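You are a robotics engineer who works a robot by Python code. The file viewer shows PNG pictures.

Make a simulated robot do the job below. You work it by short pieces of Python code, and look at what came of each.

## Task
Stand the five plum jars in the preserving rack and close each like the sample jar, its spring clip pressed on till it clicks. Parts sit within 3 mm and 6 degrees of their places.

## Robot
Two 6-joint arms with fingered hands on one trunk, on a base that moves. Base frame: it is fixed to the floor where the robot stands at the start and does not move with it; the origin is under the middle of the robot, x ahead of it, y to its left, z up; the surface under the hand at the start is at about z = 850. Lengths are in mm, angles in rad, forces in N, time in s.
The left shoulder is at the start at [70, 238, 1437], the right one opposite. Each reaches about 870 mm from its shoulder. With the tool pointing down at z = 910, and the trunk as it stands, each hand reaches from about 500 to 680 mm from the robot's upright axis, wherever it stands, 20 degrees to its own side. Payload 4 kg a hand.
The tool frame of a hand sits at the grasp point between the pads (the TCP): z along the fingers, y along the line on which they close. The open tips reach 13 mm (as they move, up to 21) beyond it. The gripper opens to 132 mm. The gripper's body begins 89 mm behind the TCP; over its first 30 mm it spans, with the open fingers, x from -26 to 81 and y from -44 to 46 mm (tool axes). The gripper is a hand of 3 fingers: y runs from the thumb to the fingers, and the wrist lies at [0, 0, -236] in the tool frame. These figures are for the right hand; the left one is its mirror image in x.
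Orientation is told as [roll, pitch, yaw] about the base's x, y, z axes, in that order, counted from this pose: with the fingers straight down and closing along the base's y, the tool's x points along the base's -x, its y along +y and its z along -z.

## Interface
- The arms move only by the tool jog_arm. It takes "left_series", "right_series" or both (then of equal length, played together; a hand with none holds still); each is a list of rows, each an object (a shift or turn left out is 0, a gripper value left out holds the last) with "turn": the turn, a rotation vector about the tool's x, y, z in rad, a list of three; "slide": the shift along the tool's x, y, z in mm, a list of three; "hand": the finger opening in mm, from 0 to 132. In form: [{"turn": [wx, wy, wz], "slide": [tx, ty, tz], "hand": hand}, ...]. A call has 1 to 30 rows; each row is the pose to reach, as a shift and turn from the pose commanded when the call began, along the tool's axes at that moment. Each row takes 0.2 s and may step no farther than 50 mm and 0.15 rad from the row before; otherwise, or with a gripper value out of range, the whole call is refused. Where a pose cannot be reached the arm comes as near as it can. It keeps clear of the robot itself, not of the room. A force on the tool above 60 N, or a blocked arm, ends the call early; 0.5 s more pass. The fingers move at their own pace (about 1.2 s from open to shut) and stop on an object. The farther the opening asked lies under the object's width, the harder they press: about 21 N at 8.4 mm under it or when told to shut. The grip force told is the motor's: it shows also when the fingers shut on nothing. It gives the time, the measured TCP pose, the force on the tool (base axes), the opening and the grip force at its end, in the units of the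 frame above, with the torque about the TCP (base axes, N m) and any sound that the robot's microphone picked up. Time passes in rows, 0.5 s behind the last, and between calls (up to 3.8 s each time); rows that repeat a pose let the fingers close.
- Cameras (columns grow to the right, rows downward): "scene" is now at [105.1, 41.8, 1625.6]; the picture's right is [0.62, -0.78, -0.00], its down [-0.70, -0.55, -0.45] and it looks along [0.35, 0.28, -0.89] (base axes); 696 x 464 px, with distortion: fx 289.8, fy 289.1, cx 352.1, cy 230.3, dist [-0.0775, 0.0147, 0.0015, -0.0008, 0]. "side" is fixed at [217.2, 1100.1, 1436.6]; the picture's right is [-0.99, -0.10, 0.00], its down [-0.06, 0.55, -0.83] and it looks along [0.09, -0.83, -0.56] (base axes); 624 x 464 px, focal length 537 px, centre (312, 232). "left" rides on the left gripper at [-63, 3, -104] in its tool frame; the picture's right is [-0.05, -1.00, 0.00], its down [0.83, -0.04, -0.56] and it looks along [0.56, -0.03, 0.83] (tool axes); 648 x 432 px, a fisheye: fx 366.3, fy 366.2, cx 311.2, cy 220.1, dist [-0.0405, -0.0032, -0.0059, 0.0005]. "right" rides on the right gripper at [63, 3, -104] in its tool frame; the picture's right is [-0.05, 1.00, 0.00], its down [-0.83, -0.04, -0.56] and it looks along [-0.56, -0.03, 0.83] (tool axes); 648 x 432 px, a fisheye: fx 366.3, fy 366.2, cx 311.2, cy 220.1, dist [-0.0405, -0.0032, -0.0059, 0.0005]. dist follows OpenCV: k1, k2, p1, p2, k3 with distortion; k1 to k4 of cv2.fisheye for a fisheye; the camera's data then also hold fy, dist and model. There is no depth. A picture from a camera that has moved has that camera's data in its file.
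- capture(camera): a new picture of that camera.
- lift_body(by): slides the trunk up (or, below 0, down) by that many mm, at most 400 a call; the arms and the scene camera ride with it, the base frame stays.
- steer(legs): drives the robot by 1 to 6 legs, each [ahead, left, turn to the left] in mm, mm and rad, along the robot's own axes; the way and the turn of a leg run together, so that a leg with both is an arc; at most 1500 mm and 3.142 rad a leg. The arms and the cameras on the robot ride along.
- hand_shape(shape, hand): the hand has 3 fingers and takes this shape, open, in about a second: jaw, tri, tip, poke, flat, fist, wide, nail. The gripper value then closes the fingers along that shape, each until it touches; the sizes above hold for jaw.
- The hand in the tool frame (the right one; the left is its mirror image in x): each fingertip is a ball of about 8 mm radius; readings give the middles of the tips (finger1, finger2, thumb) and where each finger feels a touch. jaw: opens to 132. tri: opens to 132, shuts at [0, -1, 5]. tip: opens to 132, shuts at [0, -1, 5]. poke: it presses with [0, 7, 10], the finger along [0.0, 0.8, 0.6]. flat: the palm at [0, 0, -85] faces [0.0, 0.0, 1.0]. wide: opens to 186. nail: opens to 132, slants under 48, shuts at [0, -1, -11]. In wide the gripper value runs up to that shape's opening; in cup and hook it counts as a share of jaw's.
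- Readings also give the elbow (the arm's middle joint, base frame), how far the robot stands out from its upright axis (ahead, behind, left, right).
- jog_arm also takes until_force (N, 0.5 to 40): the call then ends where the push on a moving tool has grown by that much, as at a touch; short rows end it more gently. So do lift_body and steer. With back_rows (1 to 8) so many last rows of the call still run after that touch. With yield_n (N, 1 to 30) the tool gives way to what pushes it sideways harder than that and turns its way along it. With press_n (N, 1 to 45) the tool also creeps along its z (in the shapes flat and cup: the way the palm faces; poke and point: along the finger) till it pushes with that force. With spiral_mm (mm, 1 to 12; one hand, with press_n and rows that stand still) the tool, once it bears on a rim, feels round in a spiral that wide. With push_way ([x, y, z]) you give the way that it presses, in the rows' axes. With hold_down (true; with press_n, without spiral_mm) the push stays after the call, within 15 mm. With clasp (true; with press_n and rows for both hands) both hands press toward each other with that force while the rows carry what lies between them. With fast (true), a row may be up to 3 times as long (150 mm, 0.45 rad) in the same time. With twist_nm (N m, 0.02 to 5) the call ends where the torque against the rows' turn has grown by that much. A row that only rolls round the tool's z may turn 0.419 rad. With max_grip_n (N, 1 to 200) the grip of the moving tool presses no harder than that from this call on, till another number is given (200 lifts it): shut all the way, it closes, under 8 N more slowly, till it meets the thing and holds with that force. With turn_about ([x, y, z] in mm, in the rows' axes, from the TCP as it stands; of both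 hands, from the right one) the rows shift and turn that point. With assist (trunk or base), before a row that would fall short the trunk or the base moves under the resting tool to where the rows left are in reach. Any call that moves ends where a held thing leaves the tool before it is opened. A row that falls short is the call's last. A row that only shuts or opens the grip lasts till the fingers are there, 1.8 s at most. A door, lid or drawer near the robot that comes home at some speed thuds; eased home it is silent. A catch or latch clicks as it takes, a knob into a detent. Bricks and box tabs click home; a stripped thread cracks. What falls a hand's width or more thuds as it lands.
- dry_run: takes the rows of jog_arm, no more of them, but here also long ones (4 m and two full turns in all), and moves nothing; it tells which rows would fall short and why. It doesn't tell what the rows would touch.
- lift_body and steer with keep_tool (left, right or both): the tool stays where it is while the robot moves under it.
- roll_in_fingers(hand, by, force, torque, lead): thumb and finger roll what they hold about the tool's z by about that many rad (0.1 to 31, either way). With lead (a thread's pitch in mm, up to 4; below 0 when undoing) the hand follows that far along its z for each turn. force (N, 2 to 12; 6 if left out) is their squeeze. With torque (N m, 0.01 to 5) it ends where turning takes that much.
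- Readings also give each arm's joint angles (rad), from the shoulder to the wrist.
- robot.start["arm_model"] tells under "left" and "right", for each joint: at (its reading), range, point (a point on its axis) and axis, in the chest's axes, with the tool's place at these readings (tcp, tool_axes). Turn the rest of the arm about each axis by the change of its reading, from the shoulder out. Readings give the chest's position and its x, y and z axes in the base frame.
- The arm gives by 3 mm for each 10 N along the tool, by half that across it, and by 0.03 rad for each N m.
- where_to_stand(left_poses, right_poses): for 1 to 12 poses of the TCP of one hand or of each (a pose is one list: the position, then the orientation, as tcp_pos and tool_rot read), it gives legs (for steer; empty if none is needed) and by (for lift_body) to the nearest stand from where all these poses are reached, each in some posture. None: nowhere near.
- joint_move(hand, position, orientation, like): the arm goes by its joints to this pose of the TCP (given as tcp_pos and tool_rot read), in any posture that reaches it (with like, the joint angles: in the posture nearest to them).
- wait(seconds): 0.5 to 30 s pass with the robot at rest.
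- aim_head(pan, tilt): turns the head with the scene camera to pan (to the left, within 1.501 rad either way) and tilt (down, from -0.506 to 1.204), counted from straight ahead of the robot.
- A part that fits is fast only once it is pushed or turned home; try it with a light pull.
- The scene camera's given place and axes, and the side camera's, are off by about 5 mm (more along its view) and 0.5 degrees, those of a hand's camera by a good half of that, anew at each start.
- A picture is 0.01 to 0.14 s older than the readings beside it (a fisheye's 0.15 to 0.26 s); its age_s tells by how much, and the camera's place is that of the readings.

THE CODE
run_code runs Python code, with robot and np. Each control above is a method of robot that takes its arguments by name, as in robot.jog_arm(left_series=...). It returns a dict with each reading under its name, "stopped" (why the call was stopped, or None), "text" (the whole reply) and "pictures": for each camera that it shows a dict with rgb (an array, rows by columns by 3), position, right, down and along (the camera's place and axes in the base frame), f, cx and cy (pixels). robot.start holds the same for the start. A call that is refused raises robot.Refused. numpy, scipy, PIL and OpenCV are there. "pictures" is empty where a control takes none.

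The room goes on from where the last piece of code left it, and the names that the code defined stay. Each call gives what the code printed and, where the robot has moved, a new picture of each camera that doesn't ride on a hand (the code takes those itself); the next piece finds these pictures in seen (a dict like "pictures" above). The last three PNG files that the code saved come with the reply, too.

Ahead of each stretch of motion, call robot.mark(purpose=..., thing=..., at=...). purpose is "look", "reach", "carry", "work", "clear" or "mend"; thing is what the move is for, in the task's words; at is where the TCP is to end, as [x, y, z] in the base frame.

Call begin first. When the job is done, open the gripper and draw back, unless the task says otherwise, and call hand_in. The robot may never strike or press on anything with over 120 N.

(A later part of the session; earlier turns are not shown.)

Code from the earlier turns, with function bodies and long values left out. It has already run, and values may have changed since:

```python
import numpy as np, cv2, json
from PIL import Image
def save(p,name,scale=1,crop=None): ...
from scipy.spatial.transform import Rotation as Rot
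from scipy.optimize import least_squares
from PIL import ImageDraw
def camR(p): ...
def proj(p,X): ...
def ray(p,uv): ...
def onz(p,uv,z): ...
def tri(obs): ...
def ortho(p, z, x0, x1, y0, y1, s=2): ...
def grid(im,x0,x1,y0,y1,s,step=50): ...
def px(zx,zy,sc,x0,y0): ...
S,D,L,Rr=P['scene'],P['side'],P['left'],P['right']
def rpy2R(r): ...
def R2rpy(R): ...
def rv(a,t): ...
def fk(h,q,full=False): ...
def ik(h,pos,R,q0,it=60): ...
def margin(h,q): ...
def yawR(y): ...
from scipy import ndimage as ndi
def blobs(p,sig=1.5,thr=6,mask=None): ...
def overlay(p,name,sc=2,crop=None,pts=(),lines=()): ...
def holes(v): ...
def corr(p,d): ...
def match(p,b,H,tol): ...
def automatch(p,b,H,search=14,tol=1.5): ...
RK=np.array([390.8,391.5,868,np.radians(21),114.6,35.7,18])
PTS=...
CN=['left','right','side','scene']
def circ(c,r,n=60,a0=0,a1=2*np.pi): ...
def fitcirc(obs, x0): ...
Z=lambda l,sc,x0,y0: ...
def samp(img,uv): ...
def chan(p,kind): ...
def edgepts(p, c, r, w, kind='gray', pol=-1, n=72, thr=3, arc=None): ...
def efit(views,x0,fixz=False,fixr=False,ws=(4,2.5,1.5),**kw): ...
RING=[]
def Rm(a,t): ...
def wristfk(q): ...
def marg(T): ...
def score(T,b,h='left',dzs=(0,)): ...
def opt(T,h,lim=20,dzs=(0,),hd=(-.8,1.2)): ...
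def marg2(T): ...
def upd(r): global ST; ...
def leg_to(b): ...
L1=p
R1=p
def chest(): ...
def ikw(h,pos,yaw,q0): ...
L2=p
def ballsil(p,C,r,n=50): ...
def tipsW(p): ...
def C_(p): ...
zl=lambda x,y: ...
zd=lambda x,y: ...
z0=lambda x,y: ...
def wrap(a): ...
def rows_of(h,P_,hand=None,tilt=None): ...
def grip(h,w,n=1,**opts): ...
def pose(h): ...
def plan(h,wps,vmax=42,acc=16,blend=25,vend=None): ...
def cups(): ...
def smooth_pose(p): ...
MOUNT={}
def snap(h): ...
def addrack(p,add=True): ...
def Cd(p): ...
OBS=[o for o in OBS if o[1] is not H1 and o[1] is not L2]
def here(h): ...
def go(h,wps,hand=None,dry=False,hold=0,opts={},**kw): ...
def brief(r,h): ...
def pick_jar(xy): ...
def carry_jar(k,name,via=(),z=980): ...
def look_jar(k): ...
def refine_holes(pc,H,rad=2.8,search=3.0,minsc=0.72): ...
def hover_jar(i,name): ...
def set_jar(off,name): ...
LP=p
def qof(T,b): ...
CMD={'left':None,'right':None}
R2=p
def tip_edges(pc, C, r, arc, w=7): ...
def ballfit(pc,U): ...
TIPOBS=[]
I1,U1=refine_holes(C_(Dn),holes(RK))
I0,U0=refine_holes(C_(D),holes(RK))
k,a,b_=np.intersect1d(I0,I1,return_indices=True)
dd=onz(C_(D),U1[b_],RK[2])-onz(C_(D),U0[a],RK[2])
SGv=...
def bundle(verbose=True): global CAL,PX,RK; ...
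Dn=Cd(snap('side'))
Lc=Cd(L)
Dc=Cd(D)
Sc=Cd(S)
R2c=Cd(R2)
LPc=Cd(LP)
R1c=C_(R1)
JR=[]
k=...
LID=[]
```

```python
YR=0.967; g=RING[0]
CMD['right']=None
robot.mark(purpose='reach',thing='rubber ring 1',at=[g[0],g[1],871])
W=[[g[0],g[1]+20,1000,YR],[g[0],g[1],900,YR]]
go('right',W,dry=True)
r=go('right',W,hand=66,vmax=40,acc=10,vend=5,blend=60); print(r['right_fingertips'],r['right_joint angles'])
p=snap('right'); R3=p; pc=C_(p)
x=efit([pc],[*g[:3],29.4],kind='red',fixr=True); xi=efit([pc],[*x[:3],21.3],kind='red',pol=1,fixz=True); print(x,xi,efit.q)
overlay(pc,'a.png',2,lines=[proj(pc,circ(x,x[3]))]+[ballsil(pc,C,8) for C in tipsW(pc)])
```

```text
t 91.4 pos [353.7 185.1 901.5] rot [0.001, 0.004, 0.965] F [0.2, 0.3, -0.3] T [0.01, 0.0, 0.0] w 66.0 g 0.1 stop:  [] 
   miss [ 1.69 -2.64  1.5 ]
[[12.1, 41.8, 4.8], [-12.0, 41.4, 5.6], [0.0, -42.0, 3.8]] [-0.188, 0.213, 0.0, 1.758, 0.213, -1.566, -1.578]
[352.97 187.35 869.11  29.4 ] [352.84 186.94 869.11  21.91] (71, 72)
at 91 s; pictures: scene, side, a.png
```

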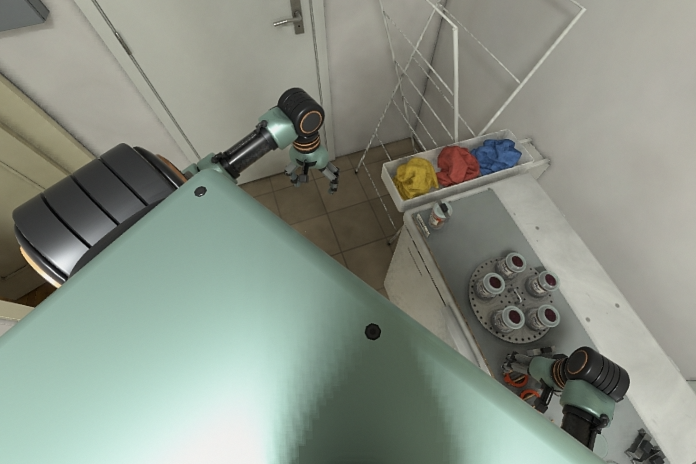

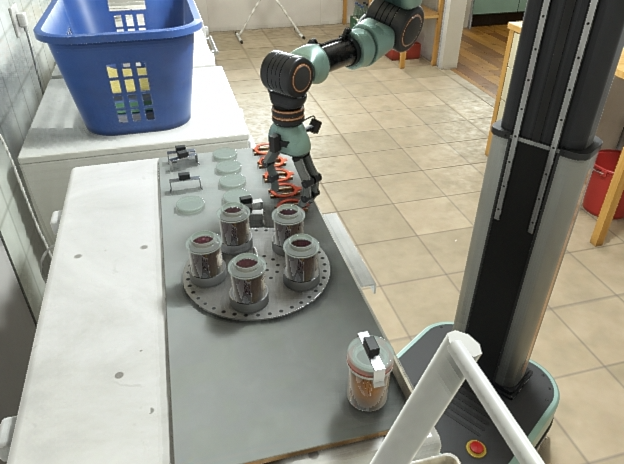

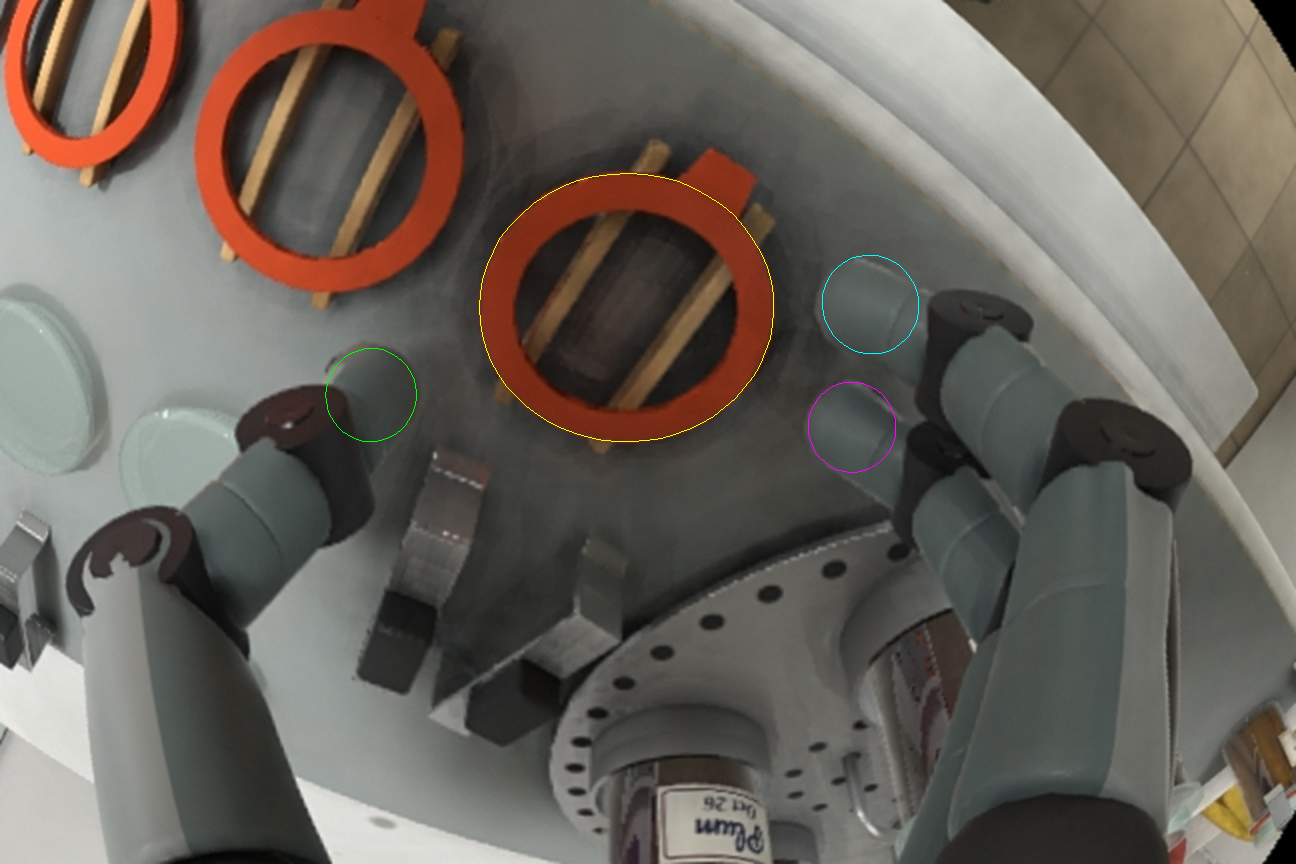

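```python
def Ct(p,w=None):
    # camera placed from the commanded pose: gives places relative to the hand, free of reading noise
    h=p['cam']; w=here(h) if w is None else w; mp,mR=MOUNT[h]
    Rt=rpy2R([p['rot'][0]*.6,p['rot'][1]*.6,w[3]]); q=dict(p); q['position']=w[:3]+Rt@mp; q['right'],q['down'],q['along']=mR@Rt.T
    return corr(q,CAL[h])
def tipsxy(c,yaw,half):
    R=yawR(yaw); return [np.r_[c[:2],0]+R@np.array(t) for t in ([12,half,0],[-12,half,0],[0,-half,0])]
def topview(pc,z,c,name,R=70,s=7,circles=(),polys=()):
    x0,x1,y0,y1=c[0]-R,c[0]+R,c[1]-R,c[1]+R
    I=Image.fromarray(ortho(pc,z,x0,x1,y0,y1,s)); d=ImageDraw.Draw(I); f=lambda X:((y1-X[1])*s,(x1-X[0])*s)
    cols=[(255,255,0),(0,255,255),(255,0,255),(0,255,0)]
    for X,r,k in circles:
        u,v=f(X); d.ellipse([u-r*s,v-r*s,u+r*s,v+r*s],outline=cols[k])
    for pl,k in polys: d.line([f(X) for X in pl],fill=cols[k])
    I.save(name)
CMD['right'][:3]+=0.5*np.array([1.69,-2.64,1.5]) if abs(CMD['right'][1]-RING[0][1])<.01 else 0
print(CMD['right'])
pc=Ct(R3)
def fit_ring(pc,g):
    x=efit([pc],[*g[:3],29.55],kind='red',fixr=True,ws=(6,3,1.5)); q=efit.q; xi=efit([pc],[*x[:3],21.6],kind='red',pol=1,fixz=True); print('ring',x,xi,q); return x
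x=fit_ring(pc,RING[0])
topview(pc,865,x,'a.png',circles=[(t,8,1) for t in tipsxy(x,YR,42)]+[(t,8,2) for t in tipsxy(x,YR,34.5)])
I,U=addrack(R3); bundle(False)
```

```text
[352.68 186.69 900.6    0.97]
ring [351.91 188.8  867.72  29.55] [351.77 188.4  867.72  22.01] (67, 68)
holes 17 pose fix [ 0.81 -1.16  1.51] [-0.08  0.1   0.09]
rack [383.86 390.01 865.73   0.36 116.37  36.17  18.05] 20.394495197112388 sd [0.35 0.35 0.65]
at 91 s; pictures: a.png
```

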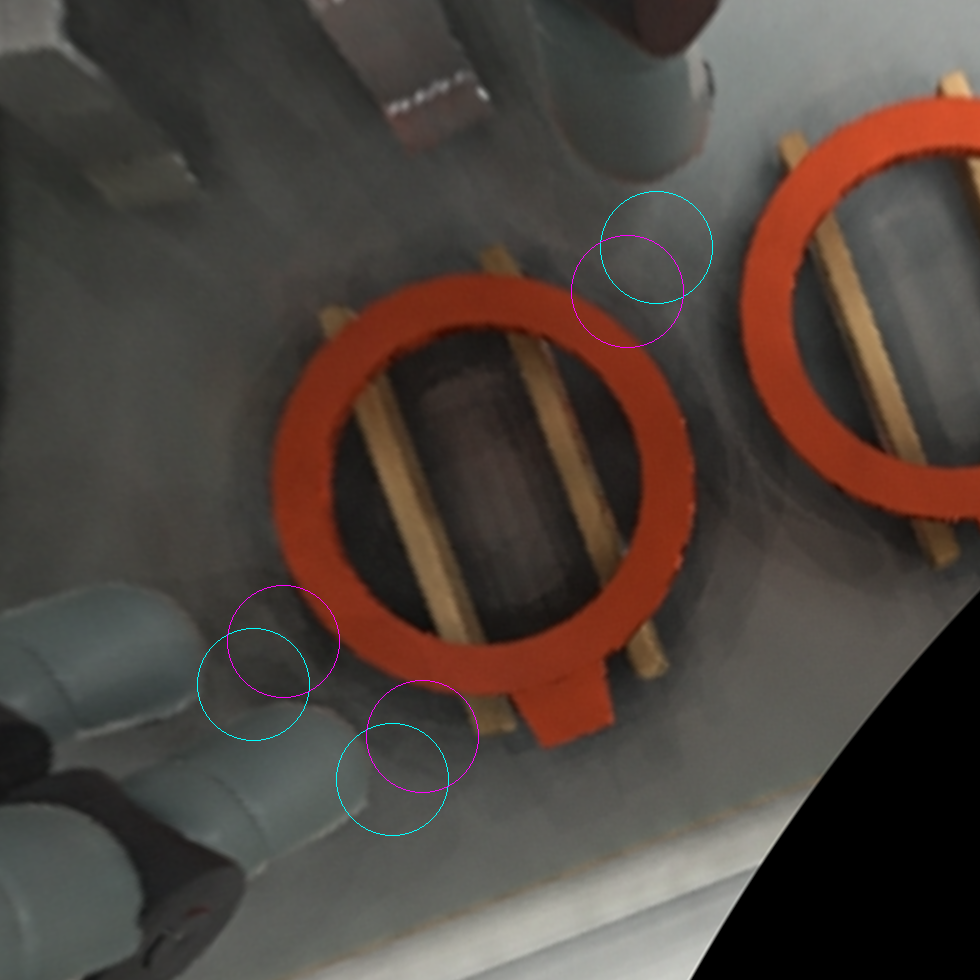

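```python
YR=0.932
def ty(yaw): return np.array([-np.sin(yaw),np.cos(yaw)])
def tx(yaw): return -np.array([np.cos(yaw),np.sin(yaw)])
xy=x[:2]+0.7*ty(YR); zg=x[2]+2.8
robot.mark(purpose='reach',thing='rubber ring 1',at=[*xy,zg])
r=go('right',[[*xy,890,YR],[*xy,zg,YR]],vmax=5,acc=10,vend=2.5,blend=4,opts=dict(until_force=3))
p=snap('right'); pc=Ct(p); x2=fit_ring(pc,x); print(here('right'))
overlay(pc,'a.png',2,lines=[proj(pc,circ(x2,x2[3]))])
```

```text
t 93.5 pos [352.1 189.8 875.3] rot [-0.004, 0.003, 0.933] F [-0.2, -0.6, 0.7] T [-0.02, 0.0, -0.01] w 66.4 g 0.1 stop: stopped in row 8 (right hand): the force on the tool changed by as much as  [] 
ring [353.56 189.76 868.66  29.55] [353.12 189.17 868.66  21.8 ] (68, 70)
[352.1  189.8  875.3    0.93]
at 94 s; pictures: scene, side, a.png
```

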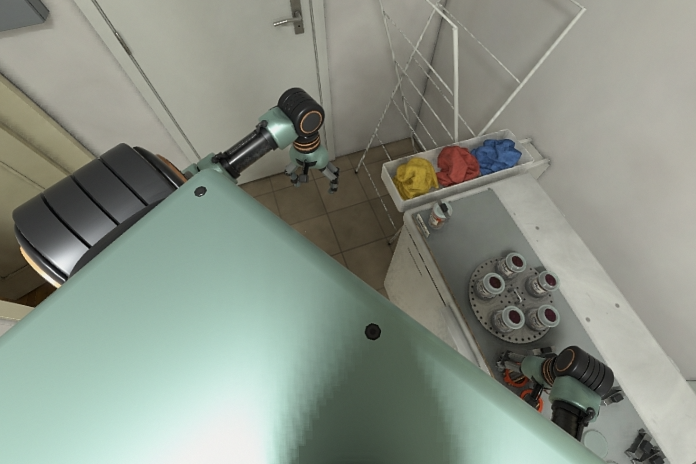

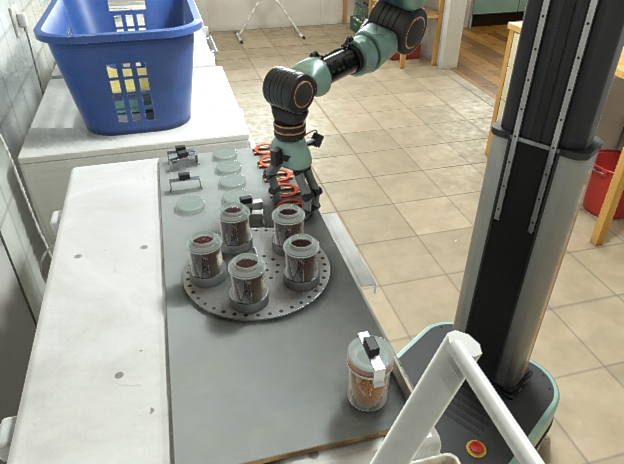

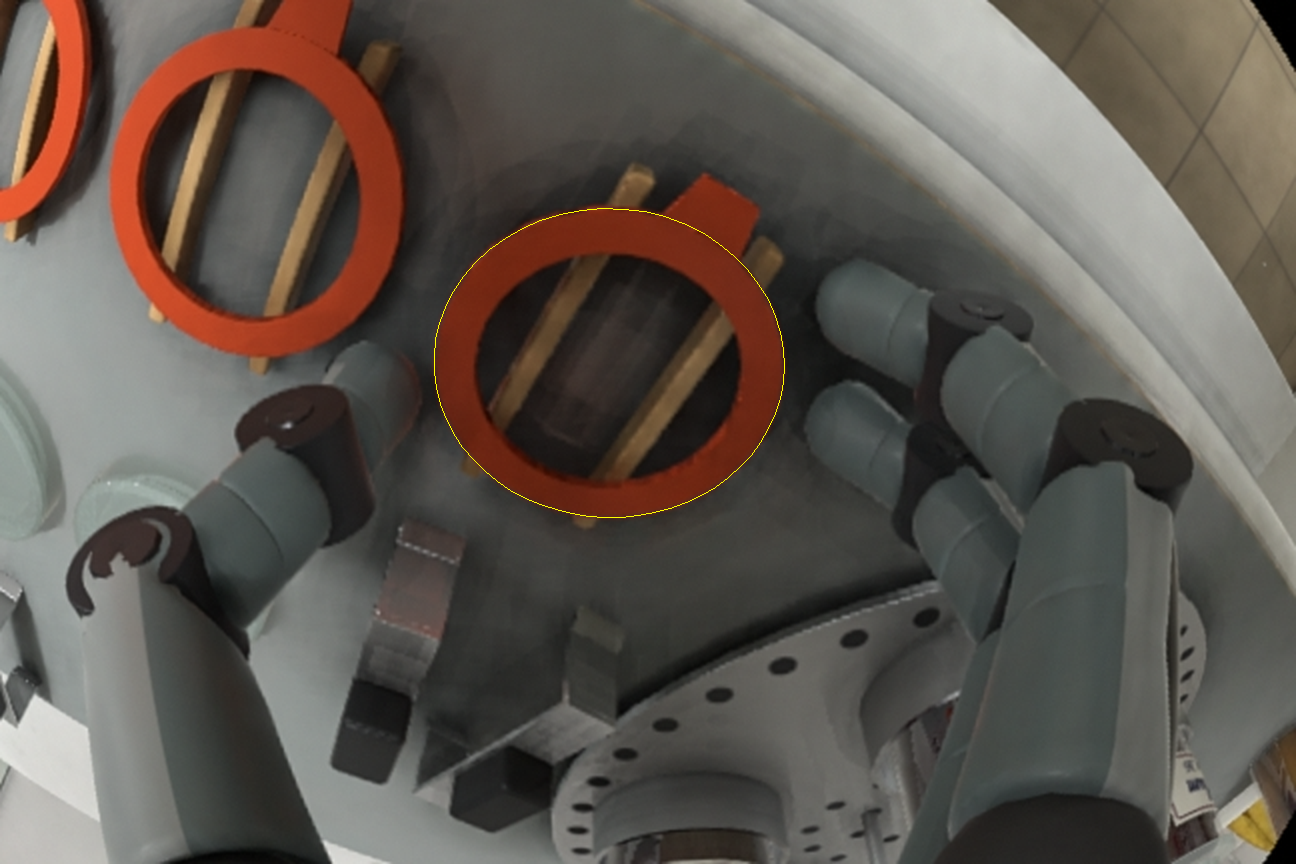

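```python
save(p,'b.png',8,(270,60,440,240))
r=grip('right',44,max_grip_n=8)
p=snap('right'); pc=Ct(p); x3=fit_ring(pc,x2); w=here('right'); print('in tool',yawR(w[3]).T@(x3[:3]-w[:3]))
overlay(pc,'a.png',2,lines=[proj(pc,circ(x3,x3[3]))])
```

```text
t 95.0 pos [351.9 189.6 875.5] rot [-0.004, 0.003, 0.933] F [0.4, -0.2, -0.2] T [0.01, -0.01, -0.03] w 50.2 g 7.5 stop:  [] [[9.0, 27.8, 5.3], [-8.4, 30.1, 4.9], [0.5, -26.8, 5.2]]
   tips [[12.8, 32.4, 5.1], [-12.1, 33.6, 5.5], [0.1, -33.8, 4.2]]
ring [351.67 190.65 869.29  29.55] [351.56 190.04 869.29  21.93] (55, 61)
in tool [-0.71  0.81  6.21]
at 95 s; pictures: scene, side, b.png, a.png
```

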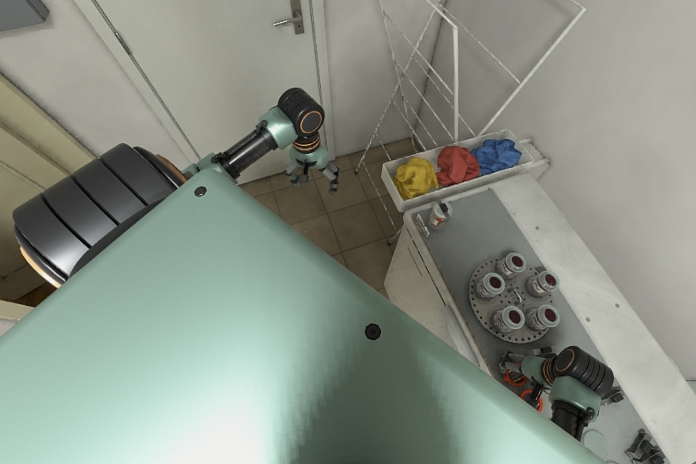

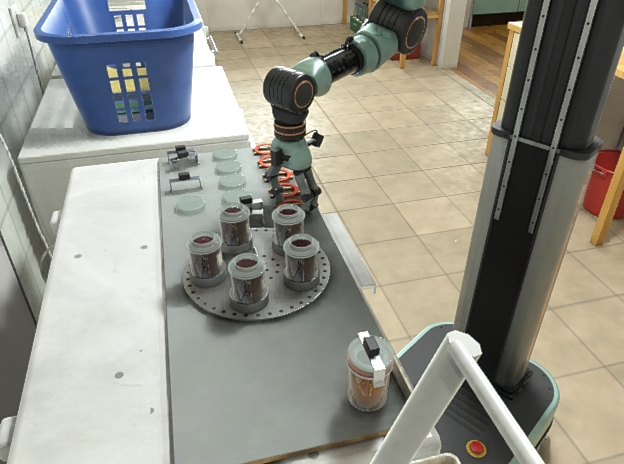

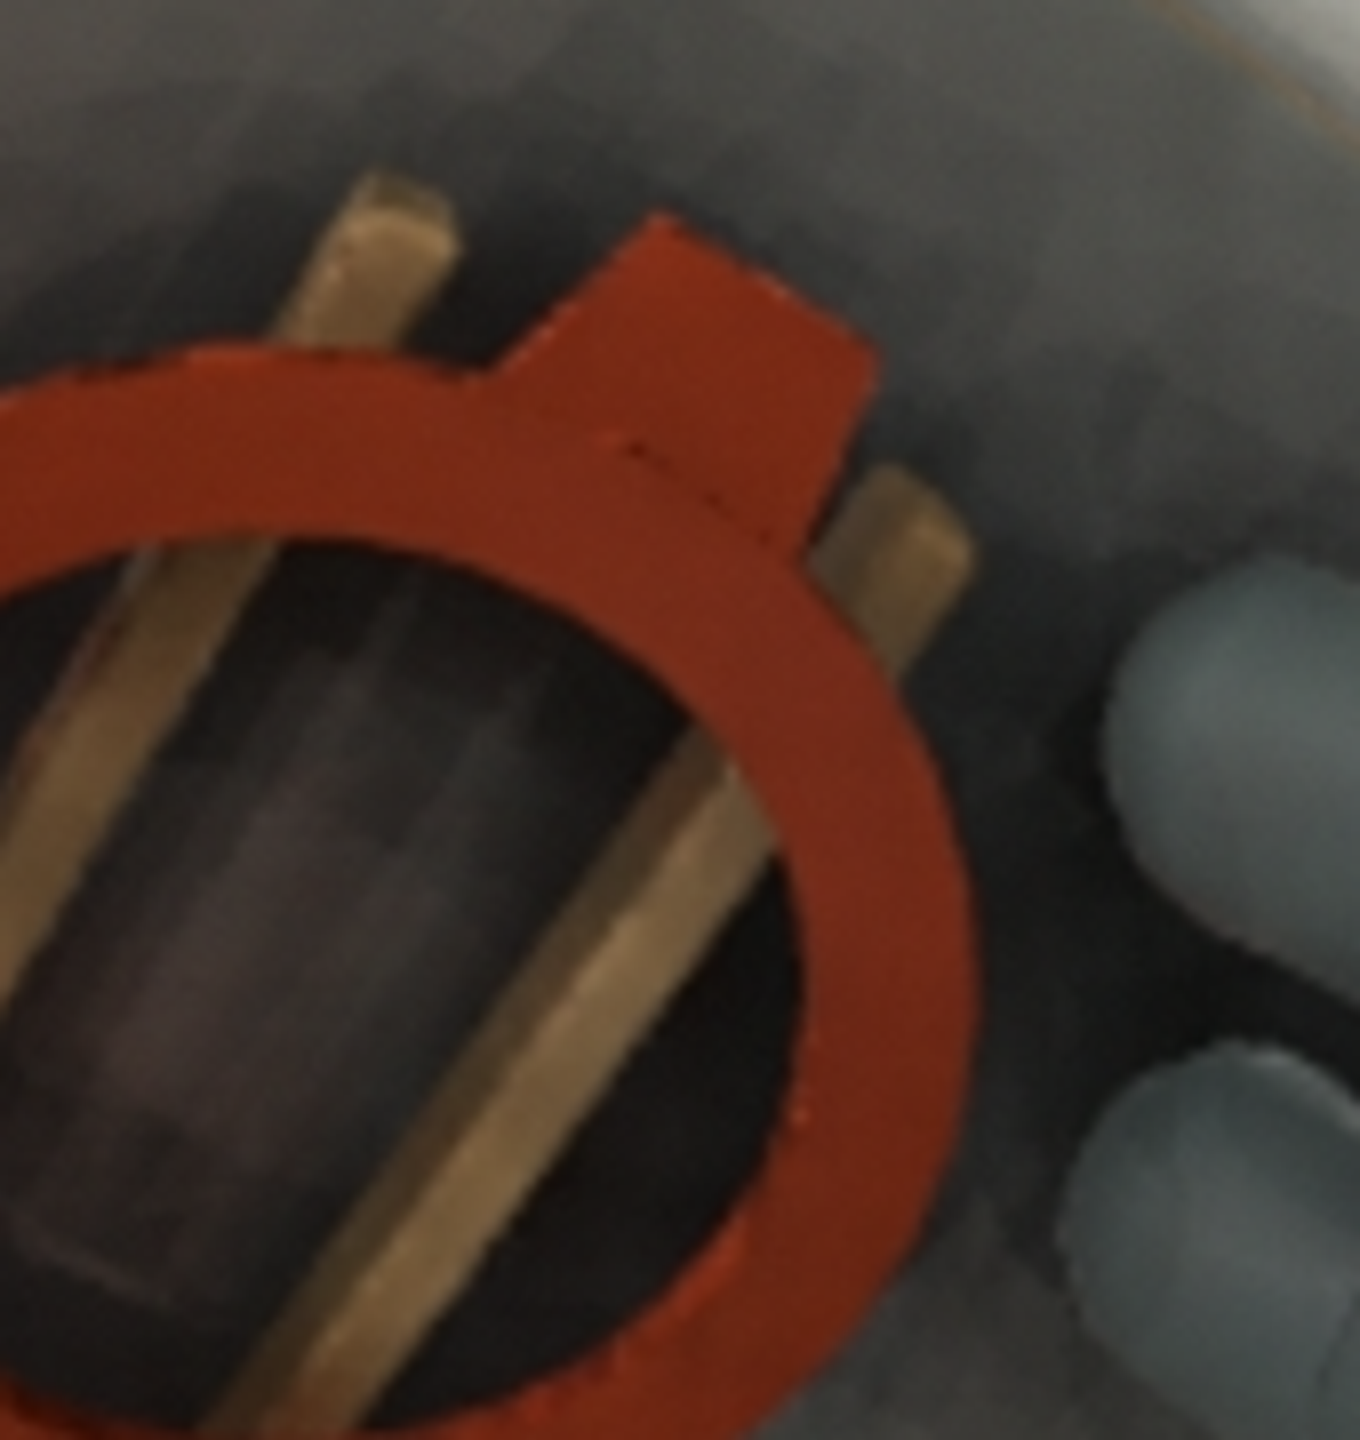

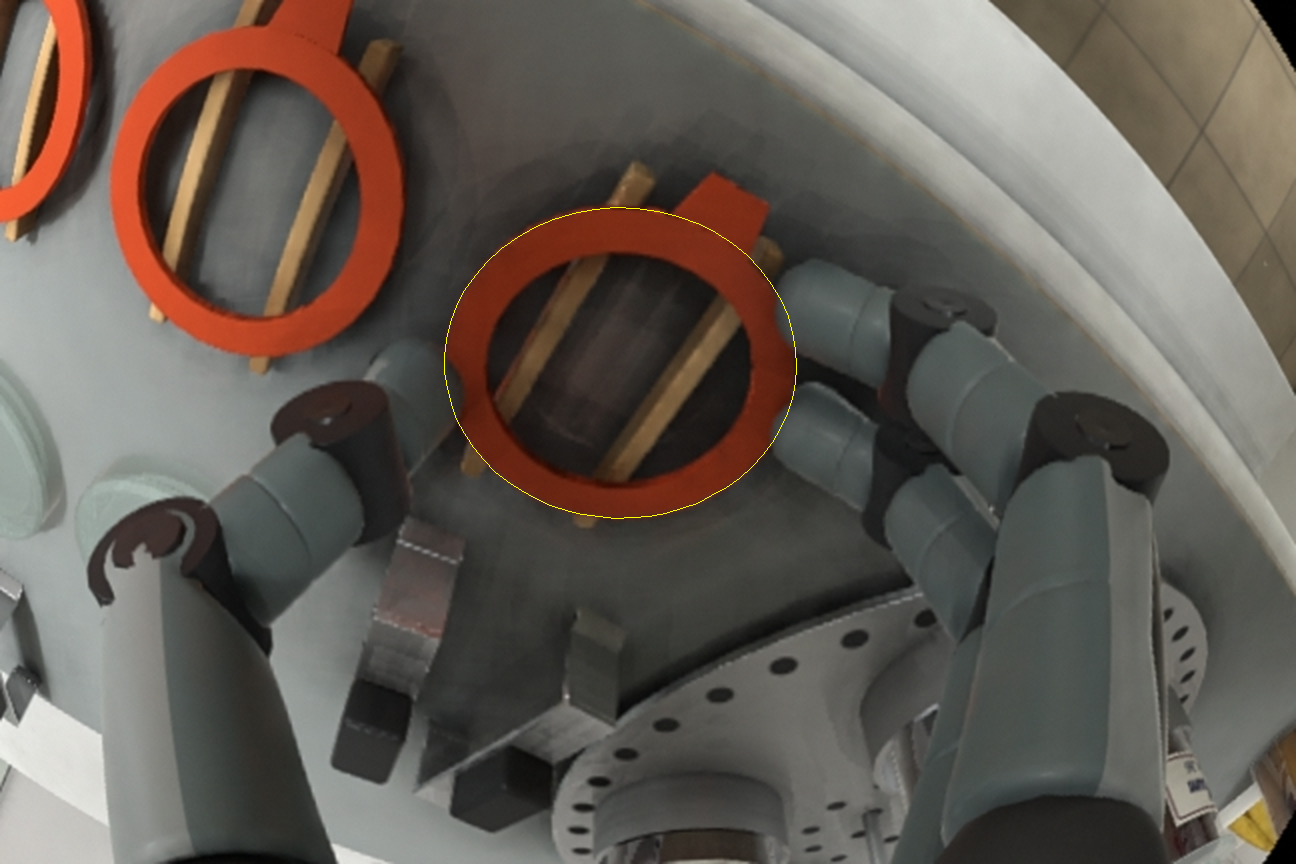

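```python
YP=YR+np.radians(47.6)
def carry(k,name,zh,zt,yaw,off=(0,0),zend=None,first=25):
    w=here('right'); c=JR[k][:2]-off[0]*tx(yaw)-off[1]*ty(yaw)
    robot.mark(purpose='carry',thing=name,at=[c[0],c[1],zend or zh])
    d=c-w[:2]; Ld=np.linalg.norm(d); u=d/Ld
    # where the path comes within reach of the rack
    ss=np.linspace(0,Ld,100); rr=np.linalg.norm(w[:2]+ss[:,None]*u-RK[:2],axis=1); s1=max(10,ss[np.argmax(rr<195)])
    dy=wrap(yaw-w[3]); m=w[:2]+u*s1
    W=[[w[0],w[1],w[2]+first+20,w[3]],[m[0],m[1],zt,w[3]+dy*max(s1/Ld,.25)],[c[0],c[1],zt,yaw],[c[0],c[1],zh,yaw]]
    kw=dict(vmax=38,acc=9,vend=6,blend=[20,40,14])
    go('right',W,dry=True,**kw); return go('right',W,**kw)
r=carry(1,'rubber ring 1',958,980,YP,(-0.7,0.8),943)
p=snap('right'); I,U=addrack(p); bundle(False); pc=Cd(p); w=here('right')
xr=fit_ring(pc,[w[0],w[1],w[2]-6.2]); print('jar',JR[1],'off',xr[:2]-JR[1][:2])
overlay(pc,'a.png',4,(170,50,450,290),lines=[proj(pc,circ(xr,xr[3])),proj(pc,circ(JR[1],29.5)),proj(pc,circ([*JR[1][:2],941],19.7)),proj(pc,circ([*JR[1][:2],941],17))])
```

```text
t 99.1 pos [380.4 469.3 958.8] rot [0.004, -0.004, 1.764] F [-0.1, 0.0, -1.0] T [-0.03, 0.01, -0.01] w 49.8 g 7.9 stop:  [] [[8.7, 28.1, 4.6], [-7.8, 28.4, 5.9], [0.4, -27.1, 6.5]]
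   miss [-0.37 -2.69  0.8 ]
holes 10 pose fix [-0.71  0.8   1.58] [-0.   -0.02  0.03]
rack [383.82 389.86 865.91   0.36 116.33  36.15  18.05] 20.41018237349258 sd [0.34 0.34 0.62]
ring [379.69 470.58 951.63  29.55] [379.93 469.97 951.63  21.91] (48, 61)
jar [379.85 472.53 932.23  29.41] off [-0.16 -1.95]
at 99 s; pictures: scene, side, a.png
```

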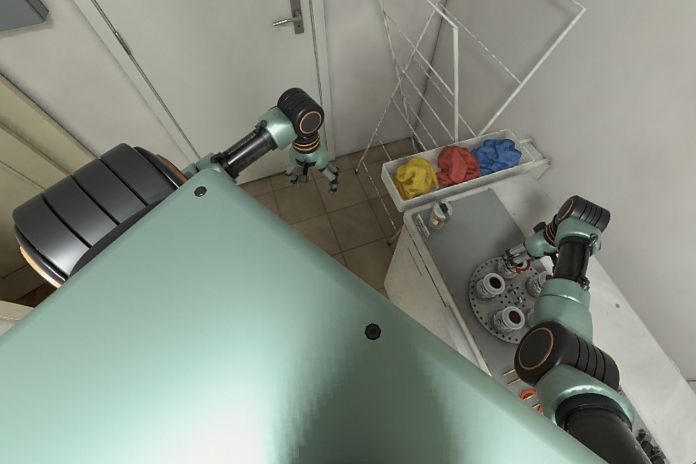

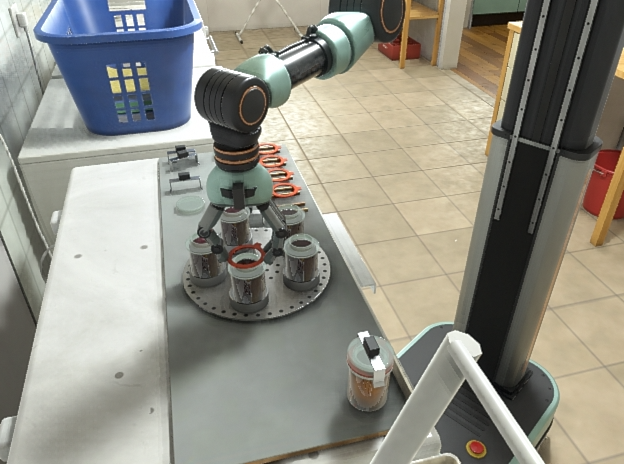

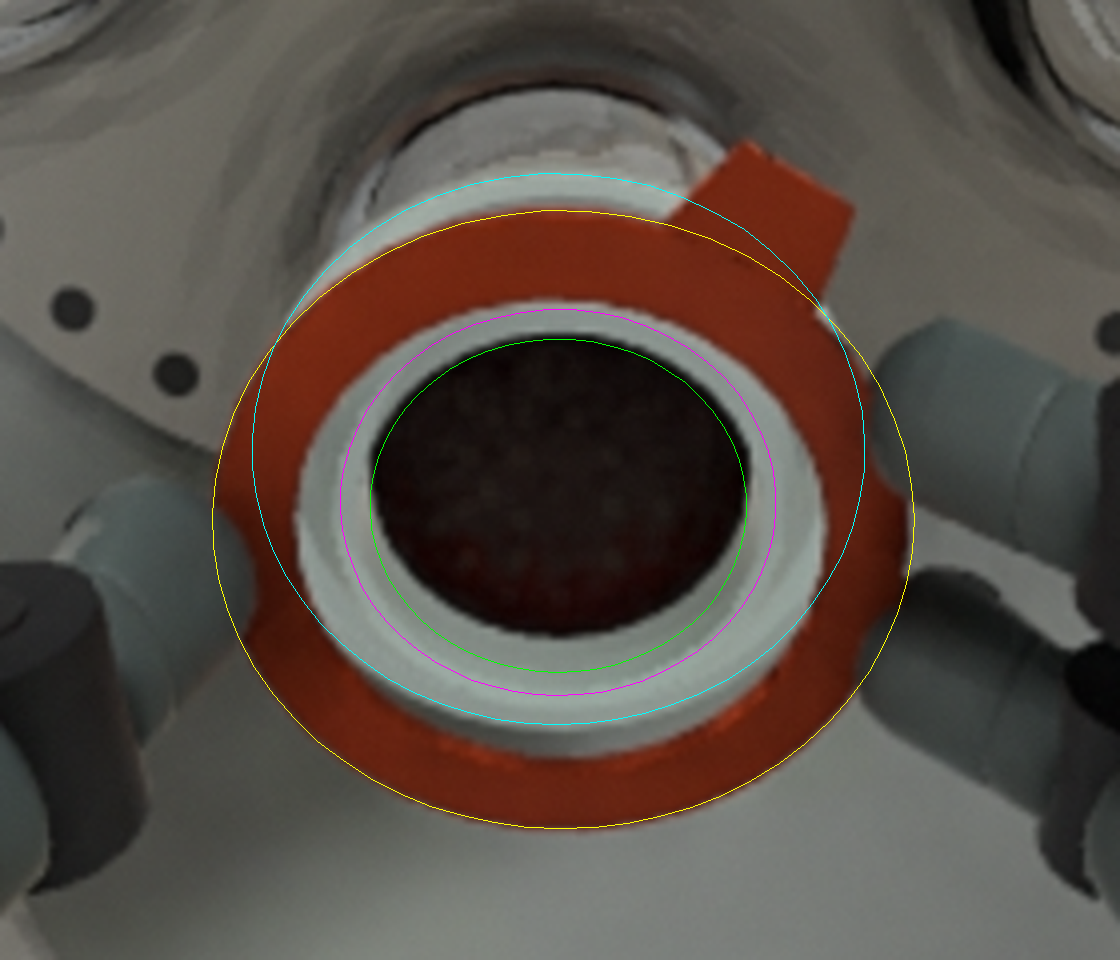

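```python
def lower(off,zmin,name,f=2.5,dz=3):
    w=here('right'); w[:2]-=np.array(off)
    robot.mark(purpose='carry',thing=name,at=[w[0],w[1],zmin+3])
    return go('right',[[w[0],w[1],w[2]-dz,w[3]],[w[0],w[1],zmin,w[3]]],vmax=4,acc=6,vend=1.5,blend=1.5,opts=dict(until_force=f))
r=lower(xr[:2]-JR[1][:2]+[0.1,-0.2],940,'rubber ring 1')
p=snap('right'); addrack(p,False); pc=Cd(p); w=here('right')
xr=fit_ring(pc,[w[0],w[1],w[2]-6.2]); print('jar',JR[1],'off',xr[:2]-JR[1][:2])
overlay(pc,'a.png',4,(170,50,450,290),lines=[proj(pc,circ(xr,xr[3]))])
```

```text
t 100.9 pos [380.8 471.5 944.6] rot [0.003, -0.004, 1.764] F [-0.4, 0.4, 1.5] T [-0.03, -0.04, -0.01] w 49.5 g 8.0 stop: stopped in row 7 (right hand): the force on the tool changed by as much as  [] [[8.8, 28.1, 6.4], [-7.7, 28.3, 5.3], [0.2, -27.4, 4.6]]
holes 9 pose fix [-0.12 -0.11  0.43] [ 0.06  0.02 -0.  ]
ring [379.89 472.27 937.23  29.55] [379.99 473.65 937.23  23.36] (49, 56)
jar [379.85 472.53 932.23  29.41] off [ 0.05 -0.26]
at 101 s; pictures: scene, side, a.png
```

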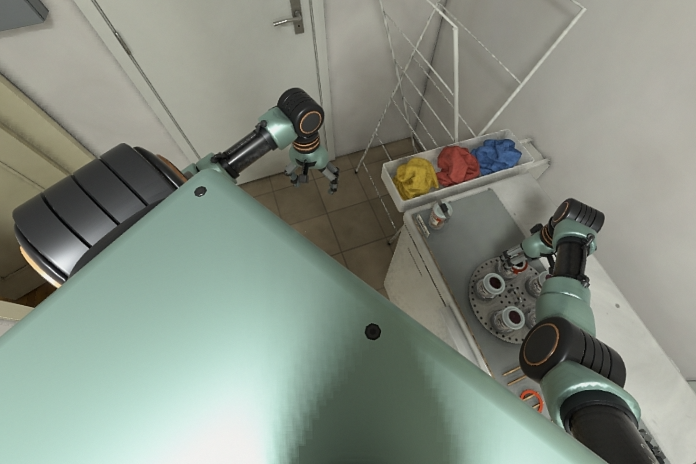

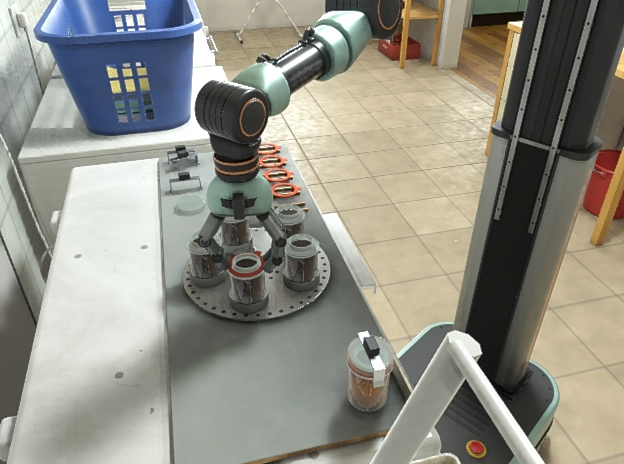

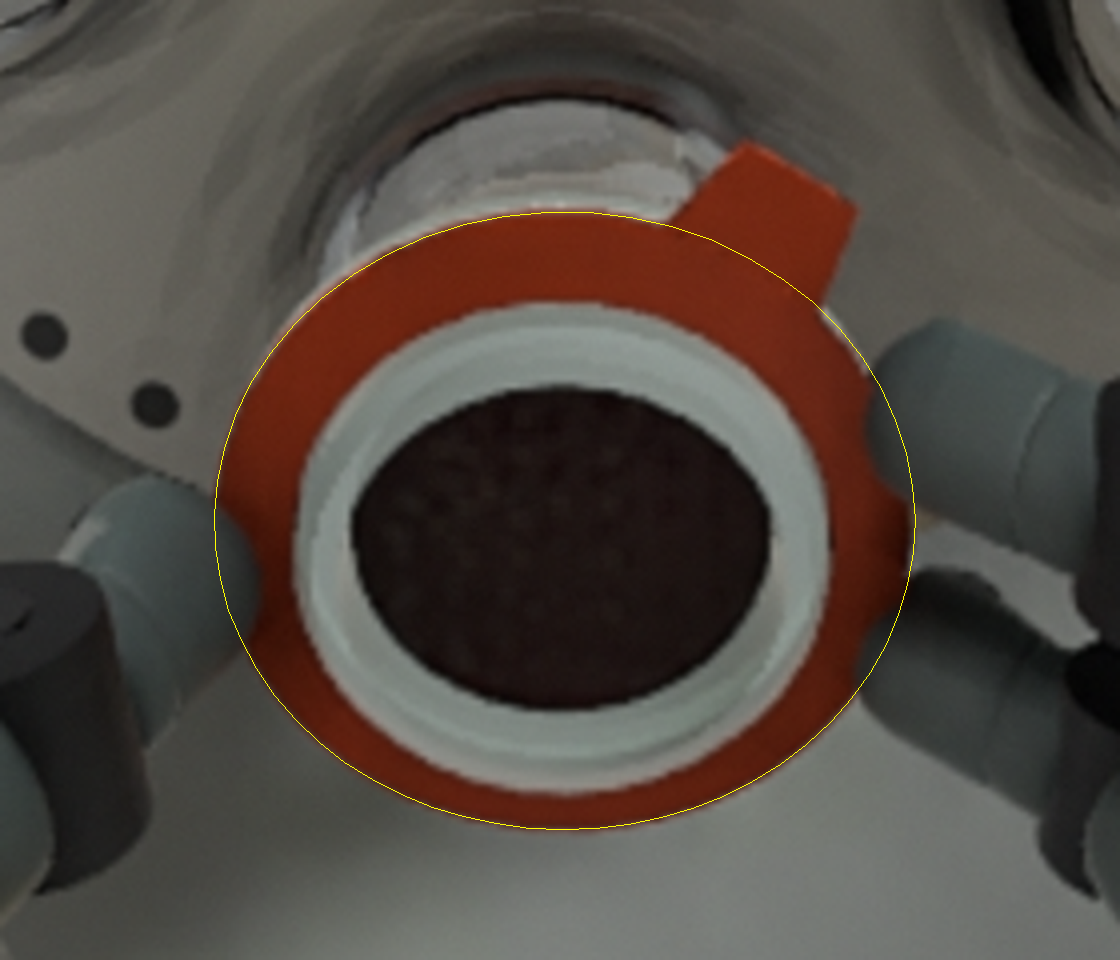

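```python
def release(name,w_=66):
    w=here('right'); robot.mark(purpose='clear',thing=name,at=[w[0],w[1],980]); return grip('right',w_)
def hover(xy,yaw,zh,name,zg,zt=982,hand=None,zmid=45):
    w=here('right'); robot.mark(purpose='reach',thing=name,at=[xy[0],xy[1],zg])
    d=np.array(xy[:2])-w[:2]; Ld=np.linalg.norm(d); u=d/Ld
    ss=np.linspace(0,Ld,100); rr=np.linalg.norm(w[:2]+ss[:,None]*u-RK[:2],axis=1); out=rr>190
    s1=min(ss[np.argmax(out)] if out.any() else Ld,Ld-10); m=w[:2]+u*s1; dy=wrap(yaw-w[3])
    W=[[w[0],w[1],zt,w[3]],[m[0],m[1],zt,w[3]+dy*min(s1/Ld,.8)],[xy[0],xy[1],zh+zmid,yaw],[xy[0],xy[1],zh,yaw]]
    kw=dict(vmax=42,acc=10,vend=6,blend=[16,40,25])
    go('right',W,dry=True,**kw); return go('right',W,hand=hand,**kw)
def look_ring(i):
    p=snap('right'); pc=Ct(p); x=fit_ring(pc,RING[i])
    topview(pc,865,x,'a.png',R=60,s=5,circles=[(t,8,1) for t in tipsxy(x[:2]+.7*ty(YR),YR,42)]+[(x,29.55,0)]); return x
release('rubber ring 1')
hover(RING[1],YR,898,'rubber ring 2',875)
x=look_ring(1)
Dn=snap('side'); save(Dn,'b.png',6,(180,195,335,320))
```

```text
t 102.1 pos [380.7 471.4 944.1] rot [0.003, -0.004, 1.764] F [0.0, 0.0, -0.5] T [0.01, 0.01, 0.02] w 65.7 g 0.0 stop:  [] 
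   tips [[12.2, 41.0, 4.7], [-11.4, 40.6, 5.4], [-0.1, -41.6, 3.6]]
t 106.2 pos [376.8 124.3 898. ] rot [-0.004, -0.003, 0.931] F [-0.2, 0.1, 0.1] T [-0.01, 0.02, 0.02] w 65.6 g 0.0 stop:  [] 
   miss [0.63 1.31 0.  ]
ring [376.03 124.21 867.83  29.55] [375.95 123.99 867.83  22.12] (68, 68)
at 106 s; pictures: scene, side, a.png, b.png
```

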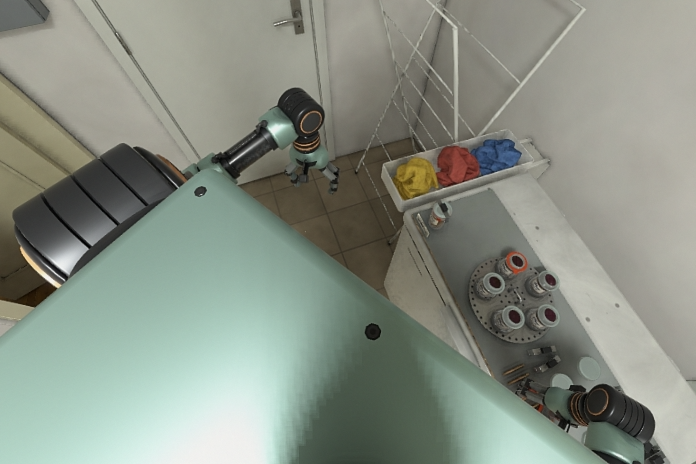

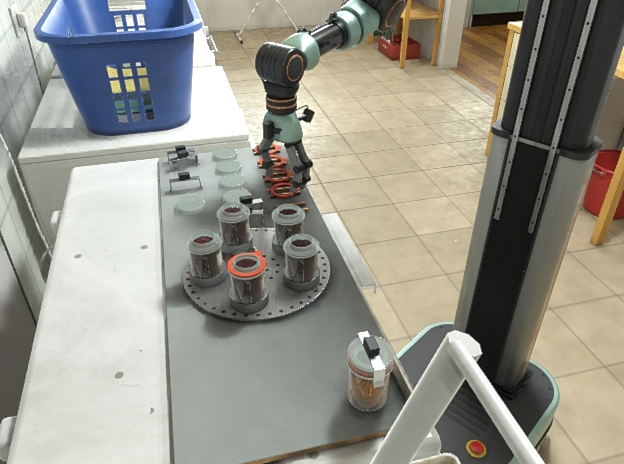

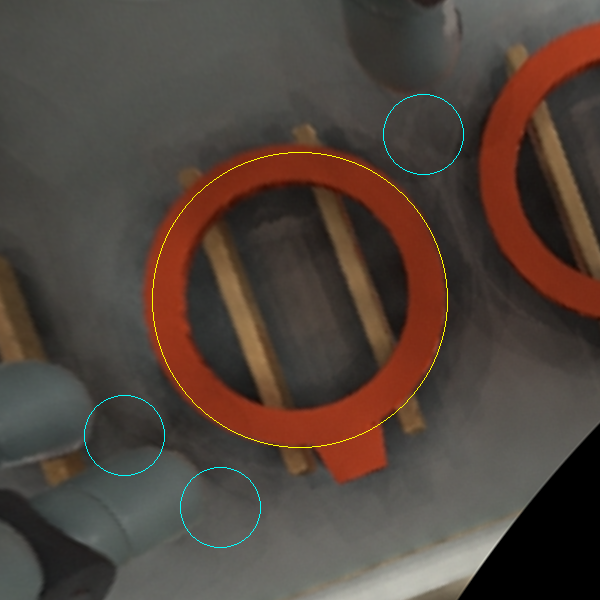

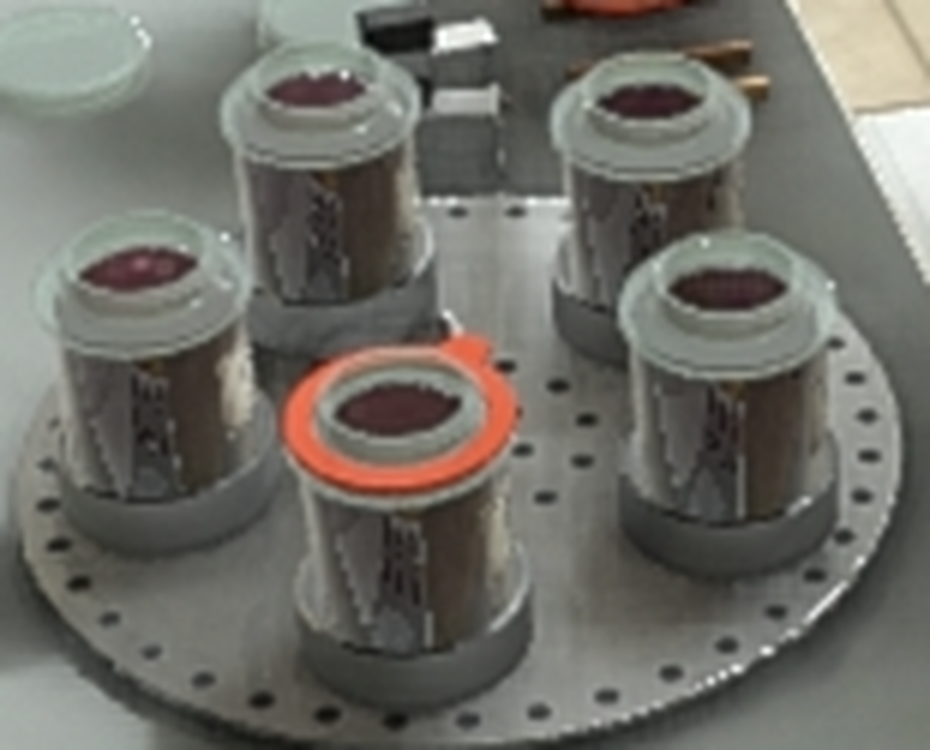

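```python
def pick_ring(x,name):
    xy=x[:2]+0.7*ty(YR); zg=x[2]+6.2
    robot.mark(purpose='reach',thing=name,at=[*xy,zg])
    r=go('right',[[*xy,888,YR],[*xy,zg,YR]],vmax=5,acc=10,vend=2.5,blend=4,opts=dict(until_force=3))
    assert r['right_tcp_pos'][2]<878.5
    r=grip('right',44,max_grip_n=8); assert 47<r['right_gripper_width']<54
    p=snap('right'); pc=Ct(p); w=here('right'); x3=fit_ring(pc,[*w[:2],w[2]-6.2]); t=yawR(w[3]).T@(x3[:3]-w[:3]); print('in tool',t); return t
def jar_in(pc,k,yaw,z=932.2,r=29.5):
    a=np.degrees(yaw)
    x=np.array([*JR[k][:2],z,r])
    for w_ in (2.5,1.5):
        U=np.concatenate([edgepts(pc,x[:3],r,w_,'g',-1,n=30,arc=(a+180-55,a+180+15)),edgepts(pc,x[:3],r,w_,'g',-1,n=20,arc=(a-25,a+25))])
        if len(U)<8: return x
        X=onz(pc,U,z)[:,:2]; s=least_squares(lambda v:np.r_[np.hypot(*(X-v).T)-r,(v-JR[k][:2])*.3],x[:2],loss='cauchy',f_scale=.3); x[:2]=s.x
    print('flange fit',x[:2]-JR[k][:2],len(U),(abs(s.fun)<.4).sum()); return x
def look_place_ring(k):
    p=snap('right'); addrack(p,False); pc=Cd(p); w=here('right')
    xr=fit_ring(pc,[w[0],w[1],w[2]-6.2]); j=jar_in(pc,k,w[3]); off=xr[:2]-(j[:2]+JR[k][:2])/2; print('off',off)
    overlay(pc,'a.png',3,(170,50,450,290),lines=[proj(pc,circ(xr,xr[3])),proj(pc,circ(j,29.5)),proj(pc,circ([*j[:2],941],19.7))]); return off
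t=pick_ring(x,'rubber ring 2')
carry(0,'rubber ring 2',958,980,YP,t[:2],944)
off=look_place_ring(0)
```

```text
t 108.2 pos [375.5 127.7 873.4] rot [-0.002, -0.003, 0.931] F [-0.1, 0.2, 1.0] T [0.05, 0.11, 0.07] w 65.6 g 0.1 stop: stopped in row 6 (right hand): the force on the tool changed by as much as  [] [[13.7, 42.4, 14.9], [-10.4, 41.3, 14.1], None]
t 109.3 pos [375.  127.5 873.4] rot [-0.004, -0.003, 0.931] F [-0.3, -0.3, -0.7] T [-0.01, 0.04, 0.02] w 51.7 g 7.8 stop:  [] [[8.9, 29.0, 4.7], [-7.7, 26.8, 4.6], [0.2, -27.8, 4.2]]
   tips [[11.7, 33.9, 4.9], [-11.9, 33.0, 4.8], [0.0, -33.5, 4.5]]
ring [374.24 127.26 868.08  29.55] [373.79 126.75 868.08  21.82] (57, 61)
in tool [0.64 0.46 5.32]
t 112.9 pos [463.5 420.7 959.6] rot [-0.001, 0.001, 1.764] F [-0.4, 0.4, -0.3] T [0.0, -0.01, 0.0] w 51.2 g 8.4 stop:  [] [[9.0, 29.0, 5.4], [-7.8, 27.2, 4.8], [0.3, -26.3, 4.0]]
   miss [0.95 0.79 1.6 ]
holes 17 pose fix [ 1.01 -0.45 -0.72] [-0.03 -0.05 -0.01]
ring [462.72 418.4  954.94  29.55] [462.75 417.65 954.94  21.96] (56, 61)
flange fit [-1.45 -0.8 ] 26 16
off [ 1.22 -0.39]
at 113 s; pictures: scene, side, a.png
```

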